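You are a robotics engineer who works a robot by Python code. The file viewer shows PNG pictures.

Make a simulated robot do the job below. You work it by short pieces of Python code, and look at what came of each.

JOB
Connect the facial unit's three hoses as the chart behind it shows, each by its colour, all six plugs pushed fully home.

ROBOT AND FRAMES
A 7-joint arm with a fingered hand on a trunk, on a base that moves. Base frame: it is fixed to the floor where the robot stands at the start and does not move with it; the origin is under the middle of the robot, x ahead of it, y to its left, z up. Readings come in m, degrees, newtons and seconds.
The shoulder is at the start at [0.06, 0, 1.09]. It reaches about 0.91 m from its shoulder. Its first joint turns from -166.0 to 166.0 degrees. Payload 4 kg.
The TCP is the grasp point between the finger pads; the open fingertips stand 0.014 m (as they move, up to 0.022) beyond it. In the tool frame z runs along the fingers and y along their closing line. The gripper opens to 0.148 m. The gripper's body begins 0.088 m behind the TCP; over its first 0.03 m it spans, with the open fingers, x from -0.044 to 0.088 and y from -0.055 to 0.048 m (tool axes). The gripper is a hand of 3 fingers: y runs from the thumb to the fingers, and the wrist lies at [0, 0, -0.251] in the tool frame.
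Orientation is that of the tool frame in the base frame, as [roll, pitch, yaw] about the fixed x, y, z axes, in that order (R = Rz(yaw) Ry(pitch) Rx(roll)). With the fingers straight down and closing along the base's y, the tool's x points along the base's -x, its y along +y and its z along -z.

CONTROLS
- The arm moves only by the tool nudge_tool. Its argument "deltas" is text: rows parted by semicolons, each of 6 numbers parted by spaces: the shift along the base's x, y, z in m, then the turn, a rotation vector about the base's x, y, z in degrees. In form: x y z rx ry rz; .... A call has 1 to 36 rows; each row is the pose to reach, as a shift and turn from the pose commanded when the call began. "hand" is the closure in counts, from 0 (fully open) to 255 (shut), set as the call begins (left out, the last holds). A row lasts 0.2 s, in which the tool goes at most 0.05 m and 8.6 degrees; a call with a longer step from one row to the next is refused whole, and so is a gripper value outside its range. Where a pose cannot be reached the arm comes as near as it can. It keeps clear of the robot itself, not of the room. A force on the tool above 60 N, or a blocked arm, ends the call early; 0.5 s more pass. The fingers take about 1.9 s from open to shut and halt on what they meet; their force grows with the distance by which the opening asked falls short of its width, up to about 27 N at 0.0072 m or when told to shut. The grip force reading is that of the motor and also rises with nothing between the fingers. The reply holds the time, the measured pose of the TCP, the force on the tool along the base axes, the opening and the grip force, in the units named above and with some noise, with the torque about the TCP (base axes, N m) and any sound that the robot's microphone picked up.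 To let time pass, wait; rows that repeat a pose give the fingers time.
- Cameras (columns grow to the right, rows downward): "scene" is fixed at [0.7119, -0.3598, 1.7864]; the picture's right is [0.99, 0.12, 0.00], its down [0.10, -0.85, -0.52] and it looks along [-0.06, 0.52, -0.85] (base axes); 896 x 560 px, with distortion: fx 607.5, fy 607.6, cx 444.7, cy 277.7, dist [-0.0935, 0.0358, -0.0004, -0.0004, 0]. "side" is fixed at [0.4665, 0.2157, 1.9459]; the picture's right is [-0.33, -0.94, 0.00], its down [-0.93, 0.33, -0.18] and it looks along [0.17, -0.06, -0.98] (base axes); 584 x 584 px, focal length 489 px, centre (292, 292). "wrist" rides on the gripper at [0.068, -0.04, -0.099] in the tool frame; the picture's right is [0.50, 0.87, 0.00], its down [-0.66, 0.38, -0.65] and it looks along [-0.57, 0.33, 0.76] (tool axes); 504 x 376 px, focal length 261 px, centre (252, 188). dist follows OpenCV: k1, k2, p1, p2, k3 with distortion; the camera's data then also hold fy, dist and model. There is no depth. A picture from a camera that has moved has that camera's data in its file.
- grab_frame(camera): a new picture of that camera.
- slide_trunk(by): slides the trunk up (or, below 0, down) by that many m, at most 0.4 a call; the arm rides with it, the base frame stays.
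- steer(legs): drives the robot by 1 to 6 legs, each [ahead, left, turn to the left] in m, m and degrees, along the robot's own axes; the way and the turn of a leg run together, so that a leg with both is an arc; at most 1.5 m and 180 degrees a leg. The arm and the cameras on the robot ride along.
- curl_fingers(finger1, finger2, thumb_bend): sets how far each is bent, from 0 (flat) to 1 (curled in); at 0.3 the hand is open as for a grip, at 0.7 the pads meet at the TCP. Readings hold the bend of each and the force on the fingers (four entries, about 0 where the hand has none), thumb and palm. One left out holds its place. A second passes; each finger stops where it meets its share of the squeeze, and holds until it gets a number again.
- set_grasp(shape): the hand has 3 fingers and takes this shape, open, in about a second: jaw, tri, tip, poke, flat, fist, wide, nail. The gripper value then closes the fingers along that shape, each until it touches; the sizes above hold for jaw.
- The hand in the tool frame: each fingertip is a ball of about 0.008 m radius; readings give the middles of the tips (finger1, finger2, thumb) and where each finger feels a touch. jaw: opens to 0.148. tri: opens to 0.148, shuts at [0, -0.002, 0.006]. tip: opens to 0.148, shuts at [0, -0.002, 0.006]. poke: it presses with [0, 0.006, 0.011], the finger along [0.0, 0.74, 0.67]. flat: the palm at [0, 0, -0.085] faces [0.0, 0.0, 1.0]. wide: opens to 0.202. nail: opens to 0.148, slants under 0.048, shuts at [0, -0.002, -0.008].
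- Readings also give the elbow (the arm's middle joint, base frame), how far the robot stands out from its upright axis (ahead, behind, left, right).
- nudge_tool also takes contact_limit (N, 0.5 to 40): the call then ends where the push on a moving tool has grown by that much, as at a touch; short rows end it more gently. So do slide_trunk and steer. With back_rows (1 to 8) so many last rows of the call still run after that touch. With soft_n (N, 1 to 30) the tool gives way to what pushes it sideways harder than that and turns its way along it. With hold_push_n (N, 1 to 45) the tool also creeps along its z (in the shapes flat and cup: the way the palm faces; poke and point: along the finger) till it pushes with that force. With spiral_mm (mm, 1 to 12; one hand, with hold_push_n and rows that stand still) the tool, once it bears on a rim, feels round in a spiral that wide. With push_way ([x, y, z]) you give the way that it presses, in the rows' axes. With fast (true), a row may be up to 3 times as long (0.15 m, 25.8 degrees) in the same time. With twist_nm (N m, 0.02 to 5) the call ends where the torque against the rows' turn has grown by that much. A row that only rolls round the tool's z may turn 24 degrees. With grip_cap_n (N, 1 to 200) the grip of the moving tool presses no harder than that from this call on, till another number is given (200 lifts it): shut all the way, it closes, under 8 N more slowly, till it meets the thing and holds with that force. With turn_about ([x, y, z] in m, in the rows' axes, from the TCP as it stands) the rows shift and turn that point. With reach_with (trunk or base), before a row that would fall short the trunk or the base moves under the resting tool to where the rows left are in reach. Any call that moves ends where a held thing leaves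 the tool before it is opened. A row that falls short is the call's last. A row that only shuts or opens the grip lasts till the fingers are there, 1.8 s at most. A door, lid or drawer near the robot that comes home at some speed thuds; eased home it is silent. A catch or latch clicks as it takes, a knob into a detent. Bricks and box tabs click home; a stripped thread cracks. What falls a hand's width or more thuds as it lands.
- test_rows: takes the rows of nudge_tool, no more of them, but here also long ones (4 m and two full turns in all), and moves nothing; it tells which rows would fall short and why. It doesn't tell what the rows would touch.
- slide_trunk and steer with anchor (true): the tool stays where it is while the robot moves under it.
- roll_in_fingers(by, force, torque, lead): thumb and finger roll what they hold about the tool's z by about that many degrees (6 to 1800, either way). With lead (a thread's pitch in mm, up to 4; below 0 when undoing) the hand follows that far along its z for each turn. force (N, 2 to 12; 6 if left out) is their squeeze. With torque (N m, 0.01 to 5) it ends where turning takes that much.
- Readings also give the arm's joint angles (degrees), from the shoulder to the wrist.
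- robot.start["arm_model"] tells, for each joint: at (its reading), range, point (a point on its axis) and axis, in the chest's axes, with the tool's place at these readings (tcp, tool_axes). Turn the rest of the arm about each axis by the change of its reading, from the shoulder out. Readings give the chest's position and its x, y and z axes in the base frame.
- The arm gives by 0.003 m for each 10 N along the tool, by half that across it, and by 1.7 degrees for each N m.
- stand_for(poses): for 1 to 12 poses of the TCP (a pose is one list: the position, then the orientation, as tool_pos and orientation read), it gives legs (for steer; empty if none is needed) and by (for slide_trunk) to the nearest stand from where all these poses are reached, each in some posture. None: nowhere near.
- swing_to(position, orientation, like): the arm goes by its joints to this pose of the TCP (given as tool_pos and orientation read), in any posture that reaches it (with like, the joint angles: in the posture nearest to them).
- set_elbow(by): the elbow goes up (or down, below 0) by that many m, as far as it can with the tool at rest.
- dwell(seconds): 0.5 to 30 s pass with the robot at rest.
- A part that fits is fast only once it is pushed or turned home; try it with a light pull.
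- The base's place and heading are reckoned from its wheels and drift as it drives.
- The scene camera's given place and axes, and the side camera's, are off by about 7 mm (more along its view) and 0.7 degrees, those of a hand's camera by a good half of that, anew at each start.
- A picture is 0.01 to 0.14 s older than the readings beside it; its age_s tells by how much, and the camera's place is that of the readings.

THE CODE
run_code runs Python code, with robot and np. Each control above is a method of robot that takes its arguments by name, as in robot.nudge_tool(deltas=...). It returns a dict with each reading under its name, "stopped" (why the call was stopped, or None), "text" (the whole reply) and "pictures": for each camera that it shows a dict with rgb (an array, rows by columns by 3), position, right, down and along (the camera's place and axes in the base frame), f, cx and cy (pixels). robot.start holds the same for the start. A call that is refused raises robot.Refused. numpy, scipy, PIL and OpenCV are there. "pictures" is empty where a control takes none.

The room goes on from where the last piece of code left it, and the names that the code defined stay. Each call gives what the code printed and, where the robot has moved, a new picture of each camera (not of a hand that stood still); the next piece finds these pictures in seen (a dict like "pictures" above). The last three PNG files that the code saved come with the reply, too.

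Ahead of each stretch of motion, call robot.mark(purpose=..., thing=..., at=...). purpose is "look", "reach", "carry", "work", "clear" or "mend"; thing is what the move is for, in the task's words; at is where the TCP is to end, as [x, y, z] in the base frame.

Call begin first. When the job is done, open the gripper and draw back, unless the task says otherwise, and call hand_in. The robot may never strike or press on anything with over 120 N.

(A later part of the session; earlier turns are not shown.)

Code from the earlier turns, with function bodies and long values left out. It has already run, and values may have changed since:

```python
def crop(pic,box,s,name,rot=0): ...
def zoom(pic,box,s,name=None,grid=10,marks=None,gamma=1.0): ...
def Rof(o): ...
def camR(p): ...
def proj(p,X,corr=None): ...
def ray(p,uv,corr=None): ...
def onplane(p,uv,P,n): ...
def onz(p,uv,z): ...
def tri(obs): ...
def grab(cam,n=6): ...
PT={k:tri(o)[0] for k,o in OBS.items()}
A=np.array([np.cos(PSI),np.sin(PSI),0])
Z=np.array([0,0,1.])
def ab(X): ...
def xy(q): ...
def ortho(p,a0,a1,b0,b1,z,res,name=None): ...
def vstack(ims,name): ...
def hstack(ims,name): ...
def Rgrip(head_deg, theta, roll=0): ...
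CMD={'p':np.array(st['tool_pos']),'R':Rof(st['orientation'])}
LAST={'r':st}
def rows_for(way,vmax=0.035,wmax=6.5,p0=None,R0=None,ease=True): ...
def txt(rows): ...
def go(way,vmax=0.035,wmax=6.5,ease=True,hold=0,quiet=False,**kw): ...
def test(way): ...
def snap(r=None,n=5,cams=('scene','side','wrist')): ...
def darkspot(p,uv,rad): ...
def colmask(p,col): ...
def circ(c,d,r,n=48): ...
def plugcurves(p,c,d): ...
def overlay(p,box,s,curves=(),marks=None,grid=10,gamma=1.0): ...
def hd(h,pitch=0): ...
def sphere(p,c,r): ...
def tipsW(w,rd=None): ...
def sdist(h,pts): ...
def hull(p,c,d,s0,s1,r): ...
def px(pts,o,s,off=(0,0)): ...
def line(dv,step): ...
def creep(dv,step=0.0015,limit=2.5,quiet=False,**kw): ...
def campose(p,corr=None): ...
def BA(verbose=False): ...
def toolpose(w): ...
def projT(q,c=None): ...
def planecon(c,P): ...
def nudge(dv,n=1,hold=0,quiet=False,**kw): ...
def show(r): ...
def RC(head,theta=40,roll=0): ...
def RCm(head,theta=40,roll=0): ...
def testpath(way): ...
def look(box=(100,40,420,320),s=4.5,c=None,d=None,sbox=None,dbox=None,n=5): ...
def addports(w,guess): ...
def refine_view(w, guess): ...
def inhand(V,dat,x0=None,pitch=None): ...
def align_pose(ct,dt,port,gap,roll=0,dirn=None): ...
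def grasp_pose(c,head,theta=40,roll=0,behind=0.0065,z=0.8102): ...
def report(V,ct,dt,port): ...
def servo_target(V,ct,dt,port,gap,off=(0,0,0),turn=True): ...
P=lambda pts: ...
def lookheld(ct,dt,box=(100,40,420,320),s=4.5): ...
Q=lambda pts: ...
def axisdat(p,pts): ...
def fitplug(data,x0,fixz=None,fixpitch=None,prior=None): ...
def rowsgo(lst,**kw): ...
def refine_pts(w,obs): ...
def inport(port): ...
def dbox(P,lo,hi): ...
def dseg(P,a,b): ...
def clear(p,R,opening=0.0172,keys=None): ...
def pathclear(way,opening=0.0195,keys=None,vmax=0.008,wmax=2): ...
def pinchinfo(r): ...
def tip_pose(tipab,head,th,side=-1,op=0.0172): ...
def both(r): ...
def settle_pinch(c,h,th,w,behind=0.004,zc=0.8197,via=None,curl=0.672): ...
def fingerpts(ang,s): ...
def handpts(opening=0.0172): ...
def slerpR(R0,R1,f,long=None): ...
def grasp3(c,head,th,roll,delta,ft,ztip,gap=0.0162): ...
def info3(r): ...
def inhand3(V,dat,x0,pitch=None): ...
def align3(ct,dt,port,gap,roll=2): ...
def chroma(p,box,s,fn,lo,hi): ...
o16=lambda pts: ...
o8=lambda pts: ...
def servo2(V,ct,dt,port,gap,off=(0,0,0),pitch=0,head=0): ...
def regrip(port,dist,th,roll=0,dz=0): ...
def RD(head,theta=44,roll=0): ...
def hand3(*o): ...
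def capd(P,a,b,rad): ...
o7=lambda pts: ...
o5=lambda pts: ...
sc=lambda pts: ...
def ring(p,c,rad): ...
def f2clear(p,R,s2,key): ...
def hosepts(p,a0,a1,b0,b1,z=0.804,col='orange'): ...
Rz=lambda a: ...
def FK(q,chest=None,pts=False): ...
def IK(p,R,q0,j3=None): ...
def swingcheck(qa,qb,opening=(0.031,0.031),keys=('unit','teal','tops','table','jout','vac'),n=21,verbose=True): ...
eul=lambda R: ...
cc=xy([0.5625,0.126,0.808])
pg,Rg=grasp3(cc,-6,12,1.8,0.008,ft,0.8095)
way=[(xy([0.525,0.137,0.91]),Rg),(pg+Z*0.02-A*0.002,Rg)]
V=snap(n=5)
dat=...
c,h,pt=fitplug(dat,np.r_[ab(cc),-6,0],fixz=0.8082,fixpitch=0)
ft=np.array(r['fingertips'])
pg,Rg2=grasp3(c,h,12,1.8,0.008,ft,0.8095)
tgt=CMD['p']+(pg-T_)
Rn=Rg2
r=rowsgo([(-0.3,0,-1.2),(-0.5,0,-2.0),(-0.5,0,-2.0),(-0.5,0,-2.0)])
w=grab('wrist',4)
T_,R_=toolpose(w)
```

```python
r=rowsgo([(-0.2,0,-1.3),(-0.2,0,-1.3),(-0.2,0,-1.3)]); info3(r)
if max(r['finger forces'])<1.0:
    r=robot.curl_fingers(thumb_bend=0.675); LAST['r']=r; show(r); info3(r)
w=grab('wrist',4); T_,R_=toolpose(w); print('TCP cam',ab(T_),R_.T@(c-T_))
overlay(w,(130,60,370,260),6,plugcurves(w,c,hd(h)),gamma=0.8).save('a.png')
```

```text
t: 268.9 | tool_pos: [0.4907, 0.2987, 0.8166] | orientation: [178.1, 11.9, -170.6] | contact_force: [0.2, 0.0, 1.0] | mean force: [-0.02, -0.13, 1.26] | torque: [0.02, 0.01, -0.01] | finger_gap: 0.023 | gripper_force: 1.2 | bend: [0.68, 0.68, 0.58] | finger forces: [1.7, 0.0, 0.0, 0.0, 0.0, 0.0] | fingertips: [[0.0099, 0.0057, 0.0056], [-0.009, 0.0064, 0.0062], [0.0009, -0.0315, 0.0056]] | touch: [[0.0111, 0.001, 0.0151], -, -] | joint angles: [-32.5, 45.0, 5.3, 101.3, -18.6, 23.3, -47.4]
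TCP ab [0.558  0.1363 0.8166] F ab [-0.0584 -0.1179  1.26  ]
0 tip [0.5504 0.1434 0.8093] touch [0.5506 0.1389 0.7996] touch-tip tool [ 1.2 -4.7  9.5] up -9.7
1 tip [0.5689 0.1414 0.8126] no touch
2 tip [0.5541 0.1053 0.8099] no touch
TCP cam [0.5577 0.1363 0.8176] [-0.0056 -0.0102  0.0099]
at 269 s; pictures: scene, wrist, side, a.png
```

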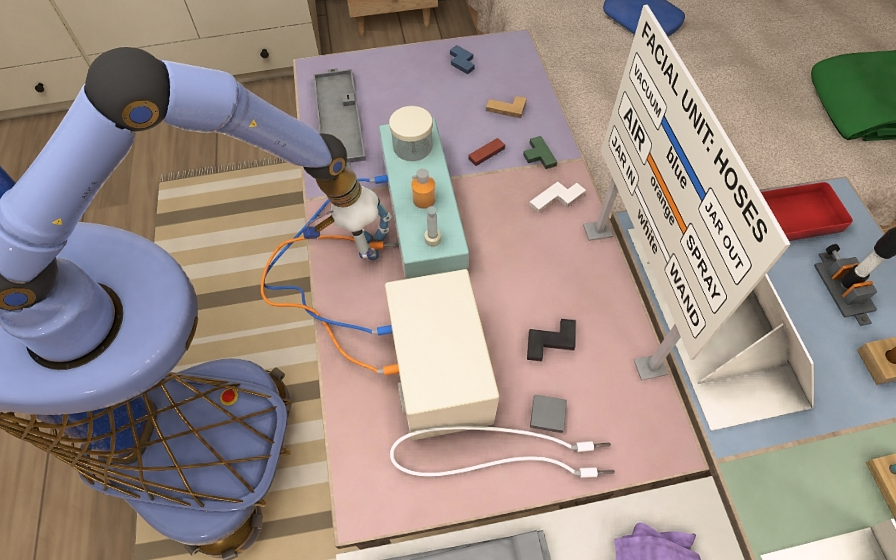

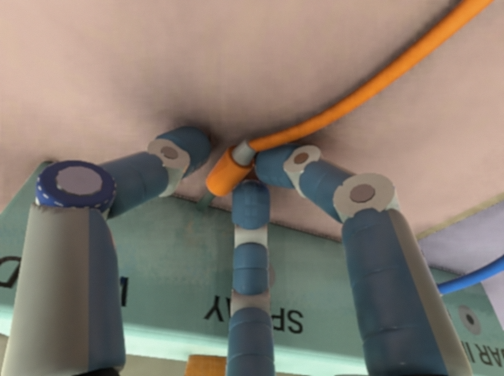

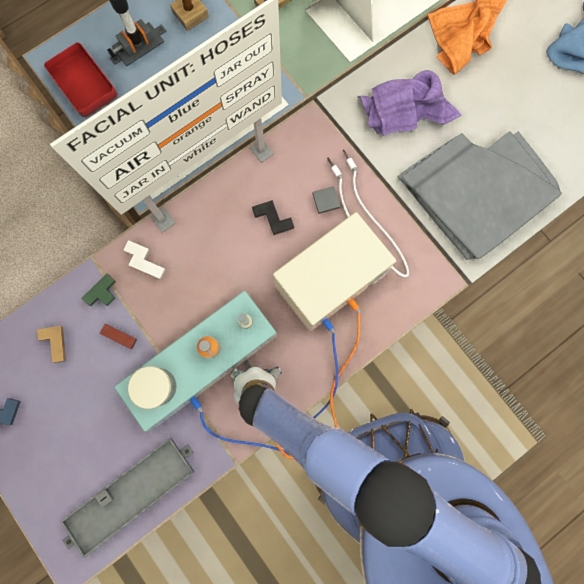

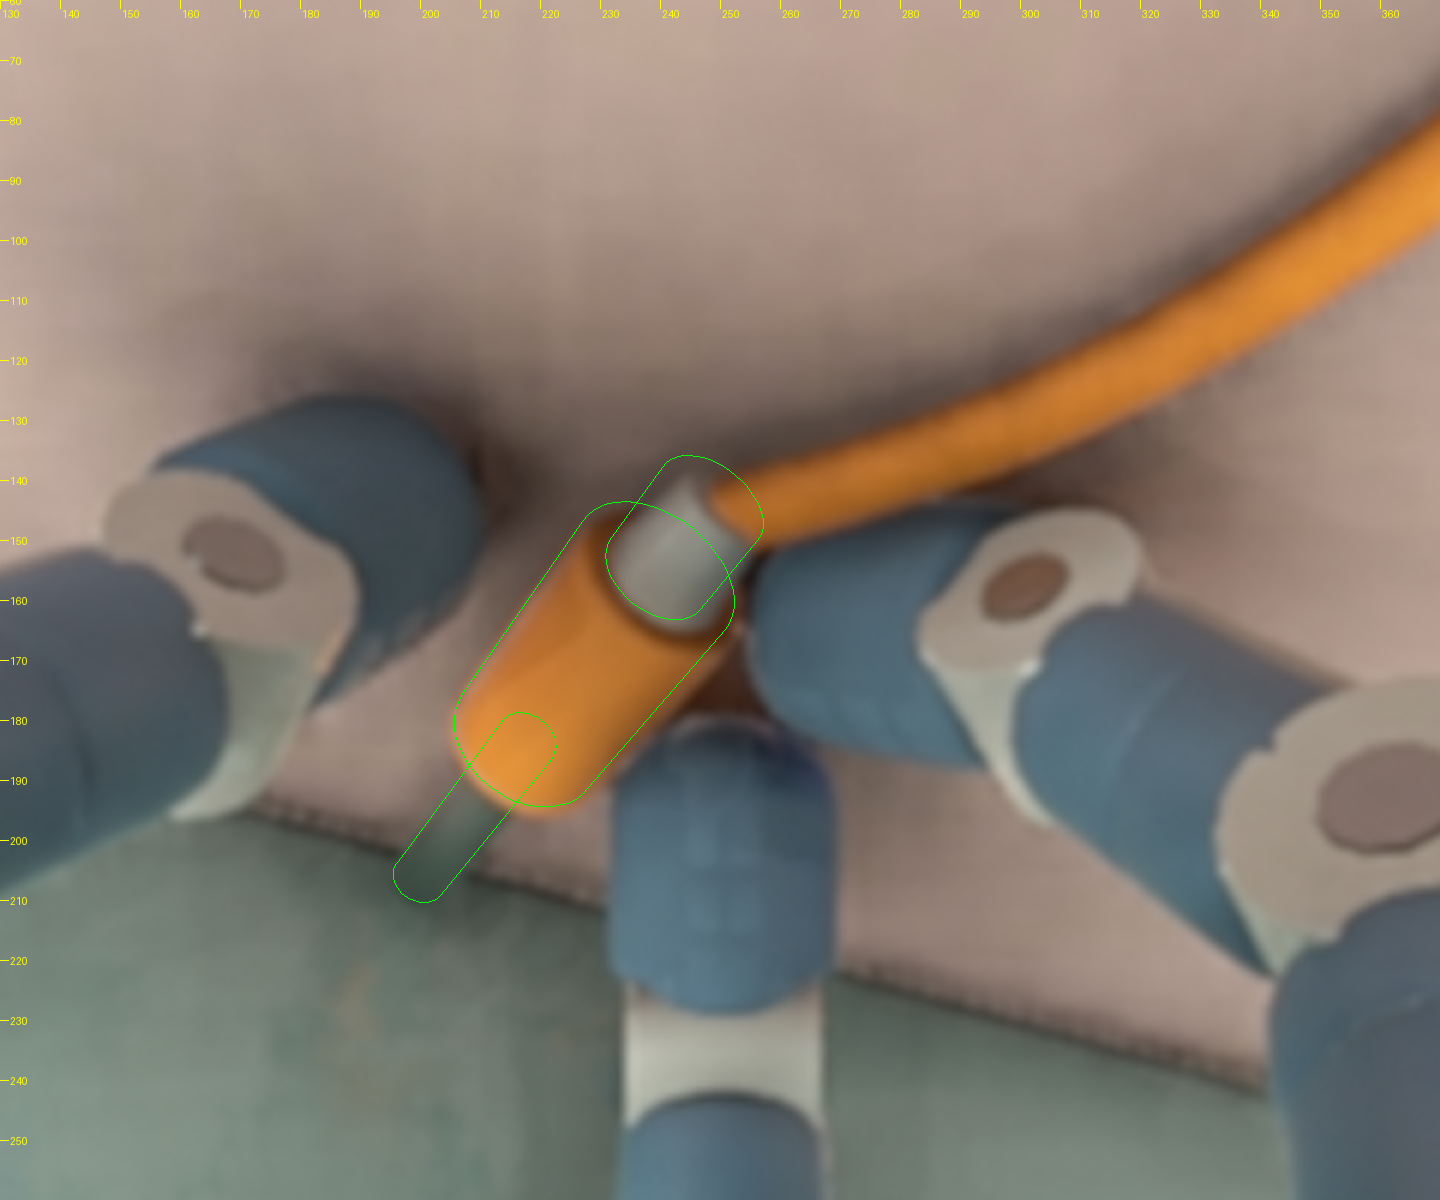

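```python
r=rowsgo([(0,0,0.6),(0,0,0.6)])
if max(r['finger forces'])<1.0:
    r=robot.curl_fingers(thumb_bend=0.675); LAST['r']=r; show(r); info3(r)
w=grab('wrist',4); T_,R_=toolpose(w); print('TCP cam',ab(T_),R_.T@(c-T_))
overlay(w,(130,60,370,260),6,plugcurves(w,c,hd(h)),gamma=0.8).save('a.png')
```

```text
t: 269.8 | tool_pos: [0.4907, 0.2988, 0.8171] | orientation: [178.1, 11.9, -170.6] | contact_force: [-0.3, 0.0, 1.1] | torque: [0.01, -0.02, -0.02] | finger_gap: 0.0239 | gripper_force: 0.1 | bend: [0.67, 0.68, 0.58] | finger forces: [1.1, 0.0, 0.0, 0.1, 0.1, 0.1] | fingertips: [[0.0102, 0.0059, 0.0056], [-0.009, 0.0064, 0.0062], [0.0009, -0.0315, 0.0056]] | touch: [[0.0125, 0.0015, 0.0147], -, -] | joint angles: [-32.4, 45.0, 5.3, 101.3, -18.6, 23.4, -47.4]
TCP ab [0.5581 0.1364 0.8171] F ab [-0.286   0.0907  1.1   ]
TCP cam [0.5578 0.1364 0.818 ] [-0.0054 -0.0103  0.0103]
at 270 s; pictures: scene, wrist, side, a.png
```

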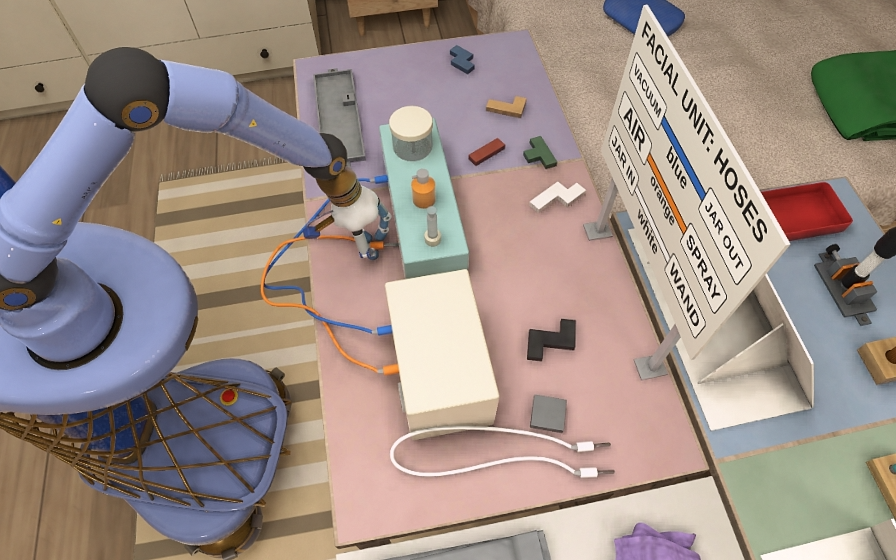

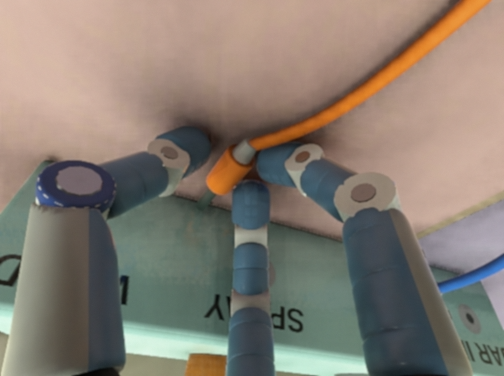

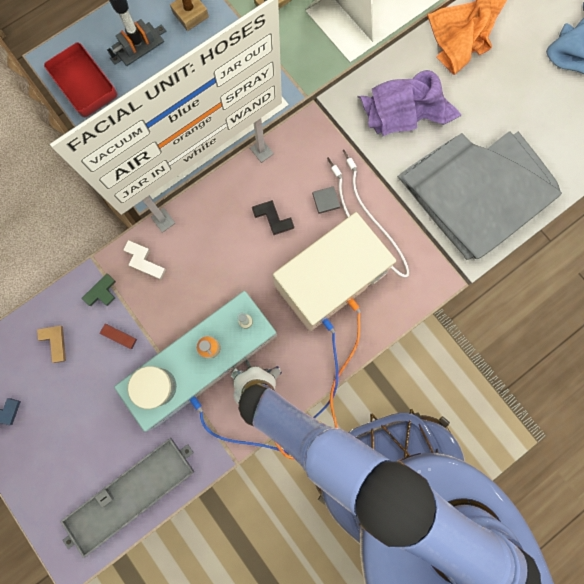

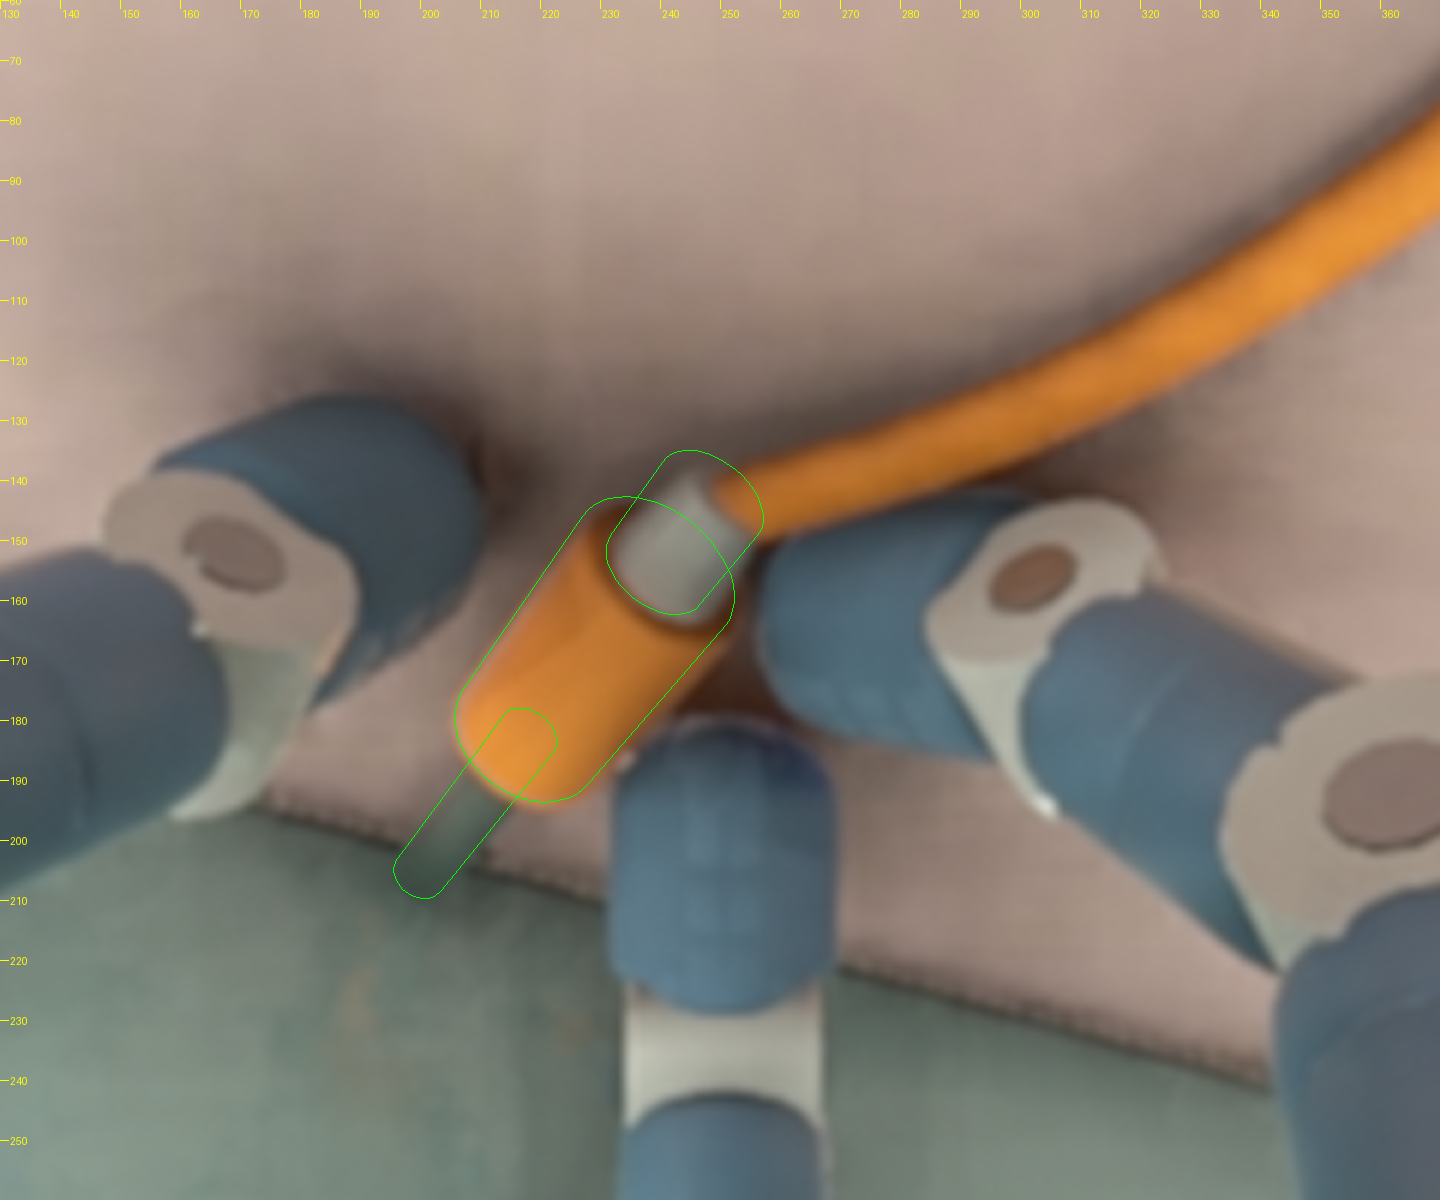

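```python
r=go([(CMD['p']+xy([-0.0015,0,0.0005]),Rgrip(h,10.5,1.8))],hold=2); info3(r)
if max(r['finger forces'])<0.6:
    r=robot.curl_fingers(thumb_bend=0.675); LAST['r']=r; show(r); info3(r)
w=grab('wrist',4); T_,R_=toolpose(w); print('TCP cam',ab(T_),R_.T@(c-T_))
overlay(w,(130,60,370,260),6,plugcurves(w,c,hd(h)),gamma=0.8).save('a.png')
```

```text
t: 270.8 | tool_pos: [0.4881, 0.2981, 0.8152] | orientation: [178.0, 10.3, -170.6] | contact_force: [0.6, 0.5, 0.3] | mean force: [-0.37, 0.07, 0.83] | torque: [0.0, 0.0, 0.04] | finger_gap: 0.0215 | gripper_force: 0.1 | bend: [0.69, 0.68, 0.58] | finger forces: [0.1, 0.0, 0.0, 0.0, 0.0, 0.0] | fingertips: [[0.0081, 0.0054, 0.0047], [-0.009, 0.0064, 0.0062], [0.0009, -0.0315, 0.0056]] | joint angles: [-31.0, 45.3, 6.7, 100.5, -17.9, 25.2, -48.7]
TCP ab [0.5554 0.1366 0.8152] F ab [-0.3315  0.1786  0.83  ]
0 tip [0.5491 0.1431 0.8093] no touch
1 tip [0.5662 0.1417 0.8109] no touch
2 tip [0.5512 0.1055 0.8085] no touch
t: 272.1 | tool_pos: [0.4879, 0.2973, 0.8174] | orientation: [178.0, 10.3, -170.6] | contact_force: [-0.5, 0.2, 3.4] | mean force: [-0.68, -0.58, 2.2] | torque: [0.04, 0.0, -0.04] | finger_gap: 0.0098 | gripper_force: 15.0 | bend: [0.67, 0.67, 0.66] | finger forces: [6.4, 7.9, 0.0, 0.0, 15.2, 0.1] | fingertips: [[0.0105, 0.0072, 0.0067], [-0.0098, 0.0085, 0.0067], [0.0002, -0.0149, 0.0058]] | touch: [[0.0112, 0.0018, 0.0096], [-0.0105, 0.0018, 0.0092], [0.0002, -0.0103, 0.0069]] | joint angles: [-31.1, 45.2, 6.8, 100.5, -17.8, 25.2, -48.6]
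TCP ab [0.555  0.1359 0.8174] F ab [-0.8235 -0.3472  2.2   ]
0 tip [0.5469 0.1445 0.8092] touch [0.546  0.1393 0.806 ] touch-tip tool [ 0.7 -5.4  2.9] up -3.2
1 tip [0.5669 0.143  0.8129] touch [0.5671 0.1362 0.8103] touch-tip tool [-0.7 -6.7  2.5] up -2.6
2 tip [0.5538 0.1212 0.8111] touch [0.5546 0.1258 0.8102] touch-tip tool [0.  4.6 1.1] up -0.9
TCP cam [0.555  0.1357 0.8189] [-0.0082 -0.0093  0.0115]
at 273 s; pictures: scene, wrist, side, a.png
```

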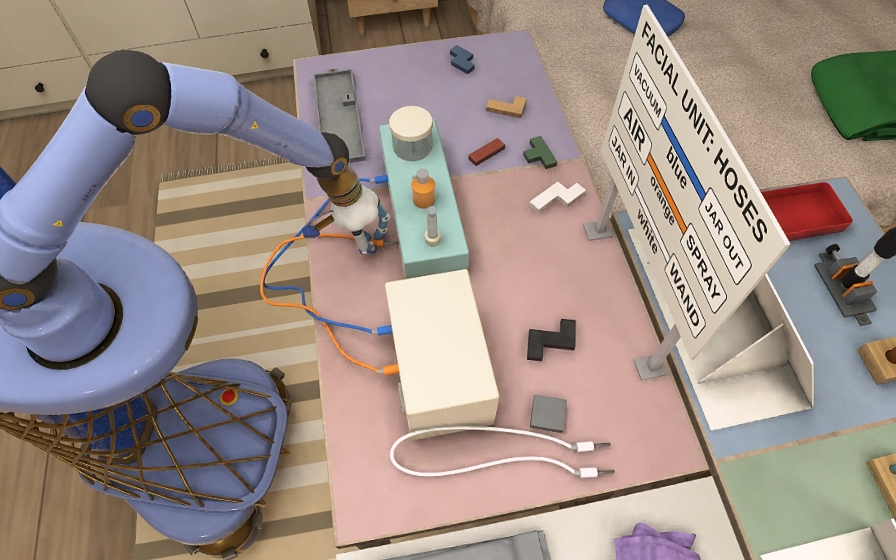

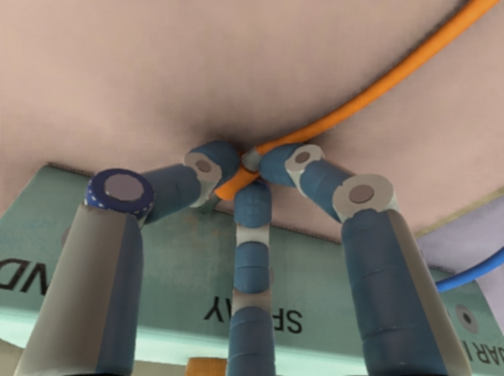

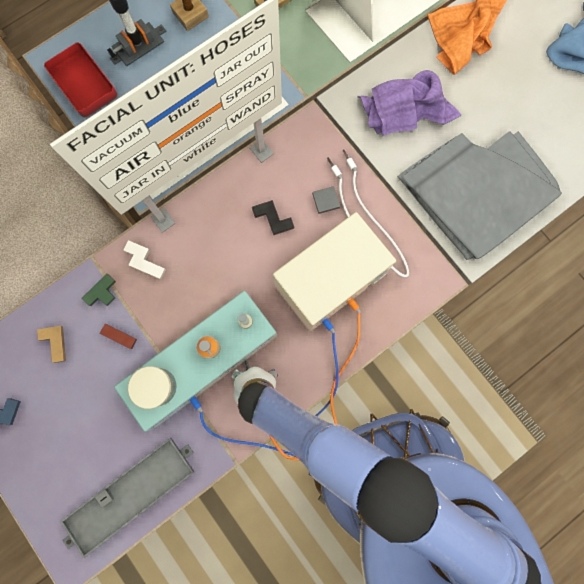

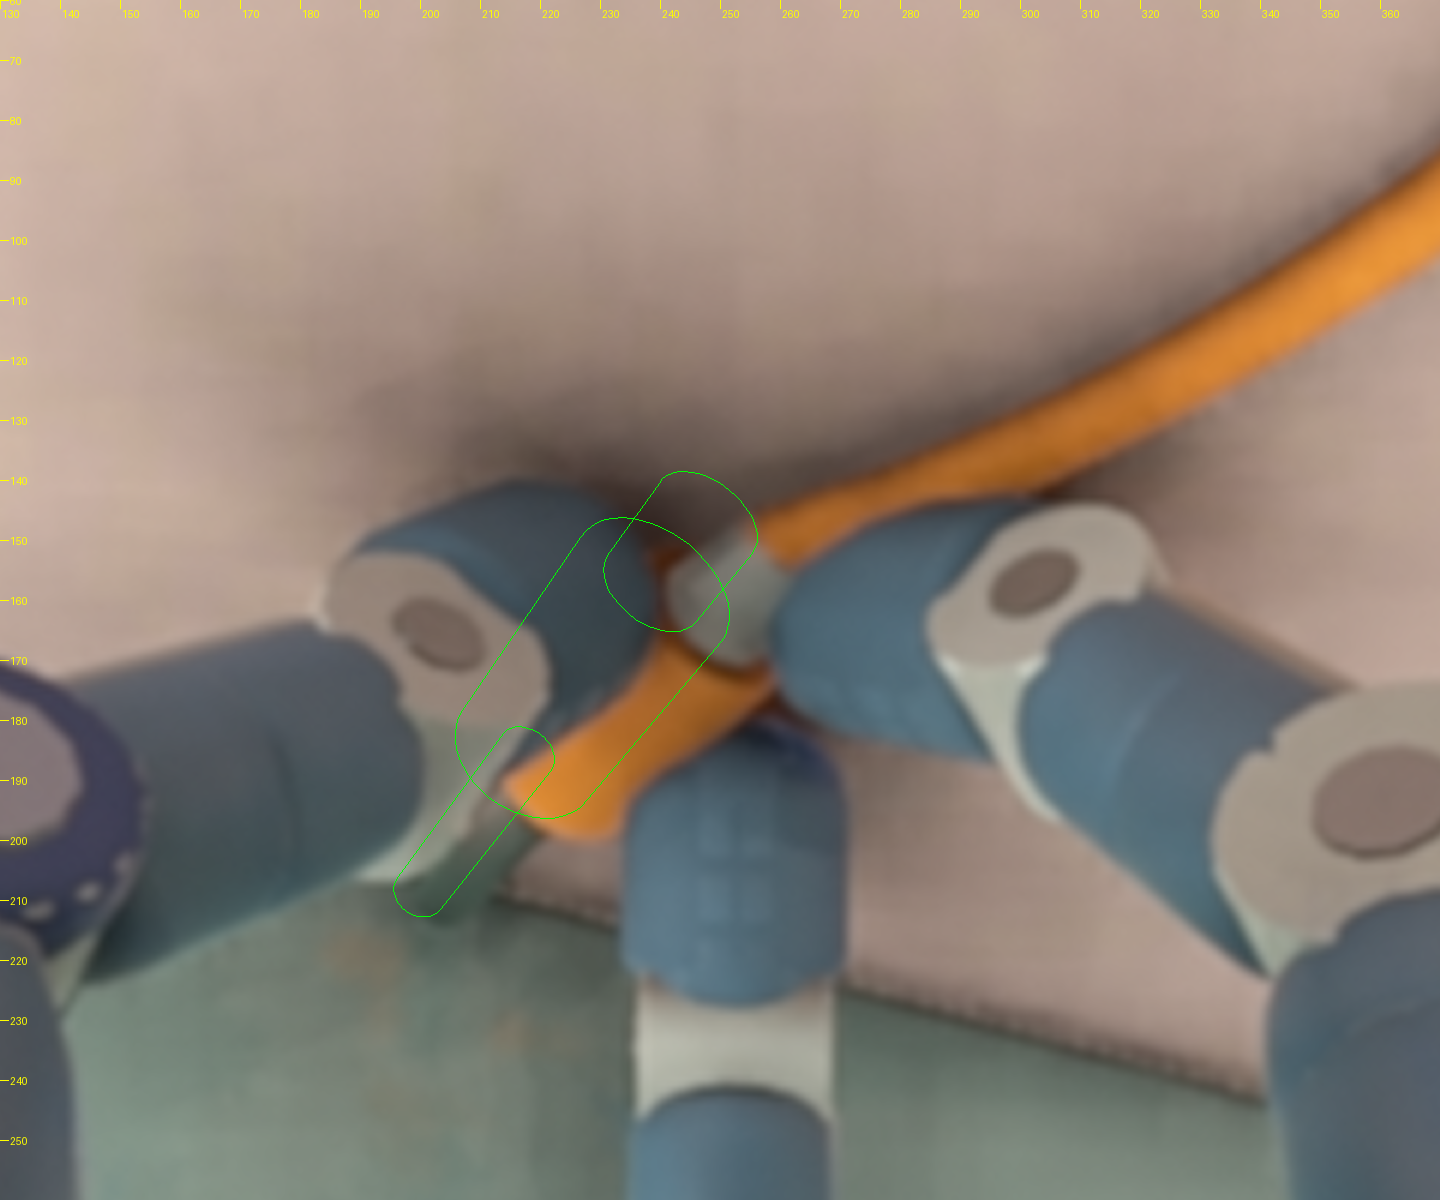

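```python
ap,aR=align3(np.array([-0.008,-0.004,0.0095]),np.array([-0.982,-0.04,0.185]),PT['SPRAY'],0.010)
robot.mark(purpose='carry',thing='second orange plug to the SPRAY port',at=list(map(float,ap)))
r=rowsgo([(-0.5,0,1),(-1.5,0,2.5),(-3,0.5,5),(-4.5,1.5,8.5),(-6,3,12.5),(-7,4.5,16),(-7,4.5,16)]); info3(r)
ct=np.array([-0.008,-0.004,0.0095]); dt=np.array([-0.982,-0.04,0.185]); dt/=np.linalg.norm(dt)
V=snap(n=5); w=V['wrist']; s=V['scene']; T_,R_=toolpose(w); c=T_+R_@ct; d=R_@dt
u,v=np.round(proj(s,c+d*0.01)); print(u-27,v-27)
hstack([overlay(w,(175,135,285,245),8,plugcurves(w,c,d),gamma=0.8),overlay(s,(u-27,v-27,u+28,v+28),16,plugcurves(s,c,d),gamma=0.8)],'a.png')
hstack([chroma(w,(185,180,240,235),16,lambda x:x[...,1],50,140),zoom(w,(185,180,240,235),16,gamma=0.8)],'b.png')
```

```text
t: 274.3 | tool_pos: [0.4813, 0.2994, 0.8338] | orientation: [178.0, 10.3, -170.6] | contact_force: [0.0, 1.3, 0.4] | torque: [0.01, 0.01, -0.01] | finger_gap: 0.0092 | gripper_force: 13.4 | bend: [0.67, 0.67, 0.66] | finger forces: [4.5, 7.5, 0.0, 0.0, 14.9, 0.0] | fingertips: [[0.0109, 0.007, 0.0065], [-0.0103, 0.0073, 0.0063], [0.0002, -0.0149, 0.0058]] | touch: [[0.0108, 0.0006, 0.0078], [-0.0098, 0.0014, 0.0089], [-0.0007, -0.0112, 0.0082]] | joint angles: [-31.4, 42.6, 7.1, 102.1, -17.6, 26.3, -48.2]
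TCP ab [0.5493 0.1399 0.8338] F ab [0.3931 1.2391 0.4   ]
0 tip [0.5408 0.1484 0.8257] touch [0.5403 0.142  0.8242] touch-tip tool [-0.1 -6.4  1.3] up -1.5
1 tip [0.5615 0.1457 0.8297] touch [0.5607 0.1399 0.8268] touch-tip tool [ 0.5 -5.9  2.6] up -2.8
2 tip [0.5481 0.1252 0.8275] touch [0.5499 0.1287 0.8255] touch-tip tool [-0.9  3.7  2.4] up -2.1
350.0 209.0
at 274 s; pictures: scene, wrist, side, a.png, b.png
```

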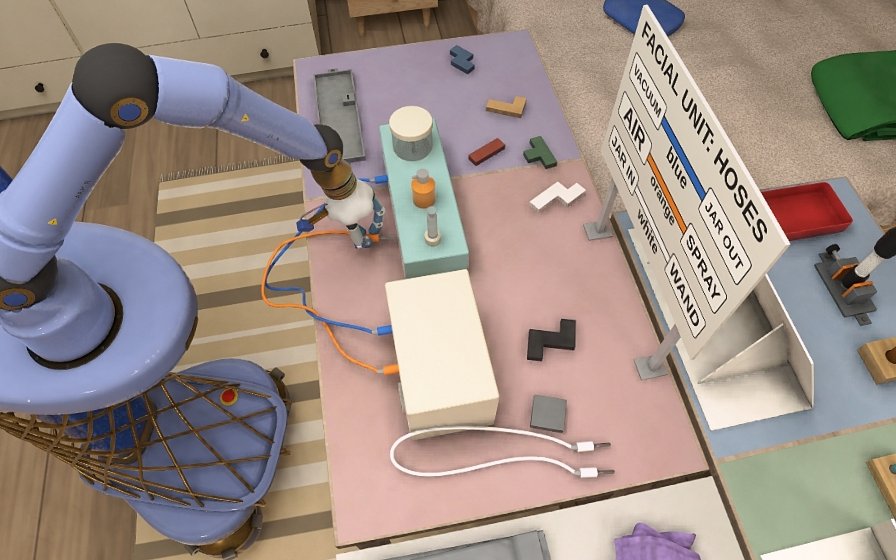

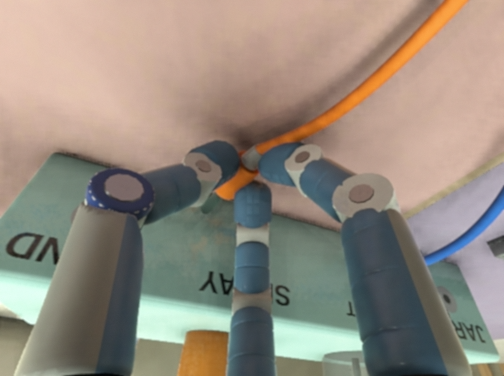

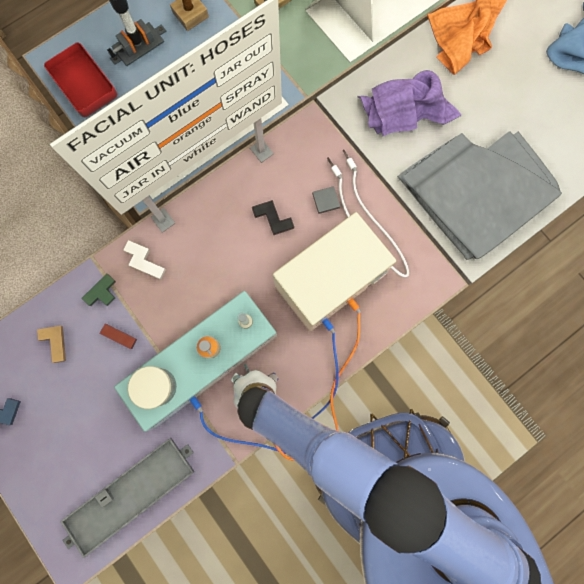

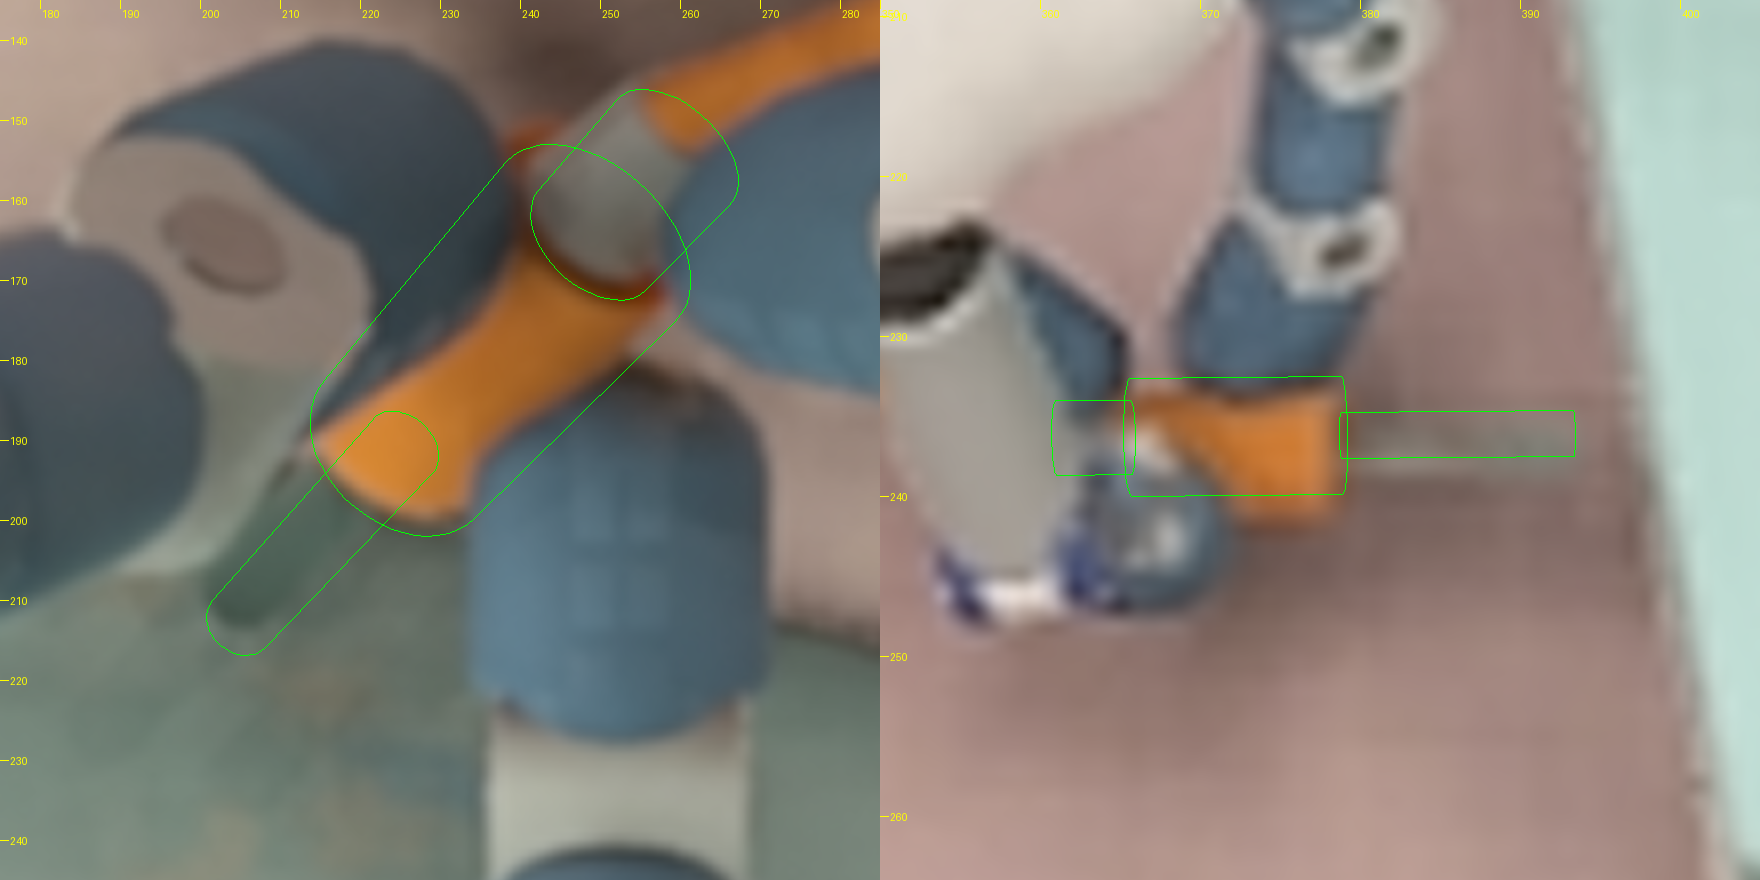

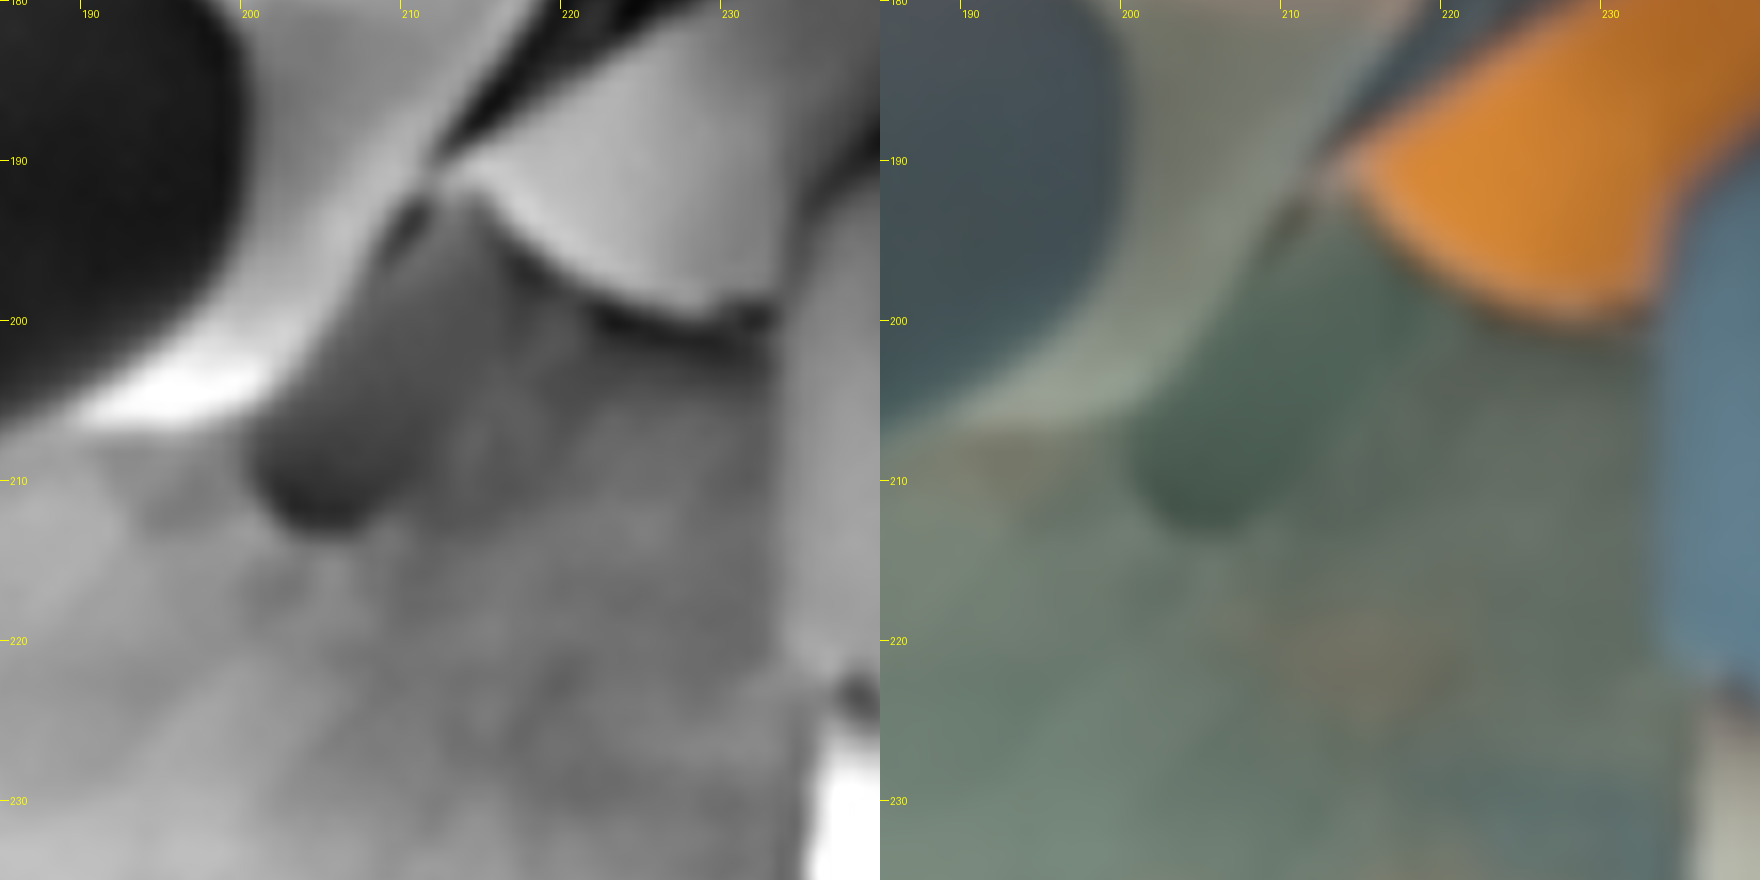

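```python
o16=lambda pts: np.array(px(pts,(185,180),16)); o8=lambda pts: np.array(px(pts,(175,135),8)); sc=lambda pts: np.array(px(pts,(350,209),16,(880,0)))
dat=[(w,'p',o16([(247,450),(270,510),(325,540),(385,510),(435,450),(500,370),(545,320)])),
     (w,'b',np.vstack([o16([(480,195),(530,255),(610,305),(690,320),(750,310)]),o8([(665,298),(635,335),(503,138),(535,120)])])),
     (s,'t',sc([(1572,455)])),
     (s,'b',sc([(1332,430),(1332,490),(1270,523),(1310,520),(1300,395),(1150,398)])),
     (s,'l',sc([(1380,456),(1550,456)]))]
ct,dt=inhand3(V,dat,np.r_[ab(c),-10,0])
ap,aR=align3(ct,dt,PT['SPRAY'],0.012,roll=1.8); T_,R_=toolpose(w)
tg=CMD['p']+(ap-T_); way=[(tg,aR)]
print(ab(ap),testpath(way+[(tg+A*0.03,aR)]),pathclear(way,(0.013,0.015),['teal','tops','jout']))
r=go(way,vmax=0.008,wmax=3,hold=1); info3(r)
V=snap(n=5); w=V['wrist']; s=V['scene']; T_,R_,c,d=report(V,ct,dt,'SPRAY')
u,v=np.round(proj(s,c+d*0.01)); print(u-27,v-27)
hstack([overlay(w,(175,135,285,245),8,plugcurves(w,c,d),marks=[proj(w,PT['SPRAY'])],gamma=0.8),overlay(s,(u-27,v-27,u+28,v+28),16,plugcurves(s,c,d),gamma=0.8)],'a.png')
hstack([chroma(w,(180,180,235,235),16,lambda x:x[...,1],50,140),zoom(w,(180,180,235,235),16,gamma=0.8)],'b.png')
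```

```text
plug [ 0.5558  0.1339  0.826  -9.7008 -2.188 ] sd [0.0005 0.0002 0.0004 0.3574 0.5103] res [-0.1 -0.2  0.3  0.6  0.2 -0.3 -0.5 -0.2 -0.   0.3  0.7  1.1 -0.3  0.3 -0.3  0.7 -0.3 -0.4 -0.5 -0.4  1.   0.8 -0.4 -0.6  1.   0.9  0.  -0.6]
in tool: c [-0.0071 -0.0053  0.0097] d [-0.9757 -0.0338  0.2165] theta 12.509178893795816 yaw(left+) -1.9378369644559503
[0.5428 0.1676 0.8493] every row is in reach {'teal': 15.1, 'tops': 38.2, 'jout': 67.3}
t: 276.0 | tool_pos: [0.466, 0.3223, 0.8472] | orientation: [178.4, 12.4, -161.0] | contact_force: [0.6, 0.1, -0.8] | torque: [0.0, 0.0, -0.03] | finger_gap: 0.0091 | gripper_force: 13.8 | bend: [0.67, 0.67, 0.66] | finger forces: [4.5, 7.5, 0.0, 0.0, 14.8, 0.0] | fingertips: [[0.0109, 0.007, 0.0065], [-0.0103, 0.0073, 0.0063], [0.0002, -0.0149, 0.0058]] | touch: [[0.0112, 0.0011, 0.008], [-0.0096, 0.0023, 0.0107], [0.0001, -0.0113, 0.0081]] | joint angles: [-32.8, 40.6, 9.2, 103.4, -20.6, 25.5, -52.2]
TCP ab [0.5416 0.1663 0.8472] F ab [ 0.6022 -0.0861 -0.8   ]
0 tip [0.5322 0.1733 0.8387] touch [0.5324 0.1674 0.837 ] touch-tip tool [ 0.3 -5.9  1.5] up -1.7
1 tip [0.5528 0.1741 0.8435] touch [0.5532 0.1692 0.8389] touch-tip tool [ 0.7 -5.   4.4] up -4.6
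2 tip [0.5431 0.1516 0.8411] touch [0.5436 0.1553 0.839 ] touch-tip tool [-0.1  3.6  2.3] up -2.1
tip - port (a,b,z) mm [-11.7809  -0.3705  -1.6826] dir [ 1.     -0.0025 -0.0016]
346.0 194.0
at 280 s; pictures: scene, wrist, side, a.png, b.png
```

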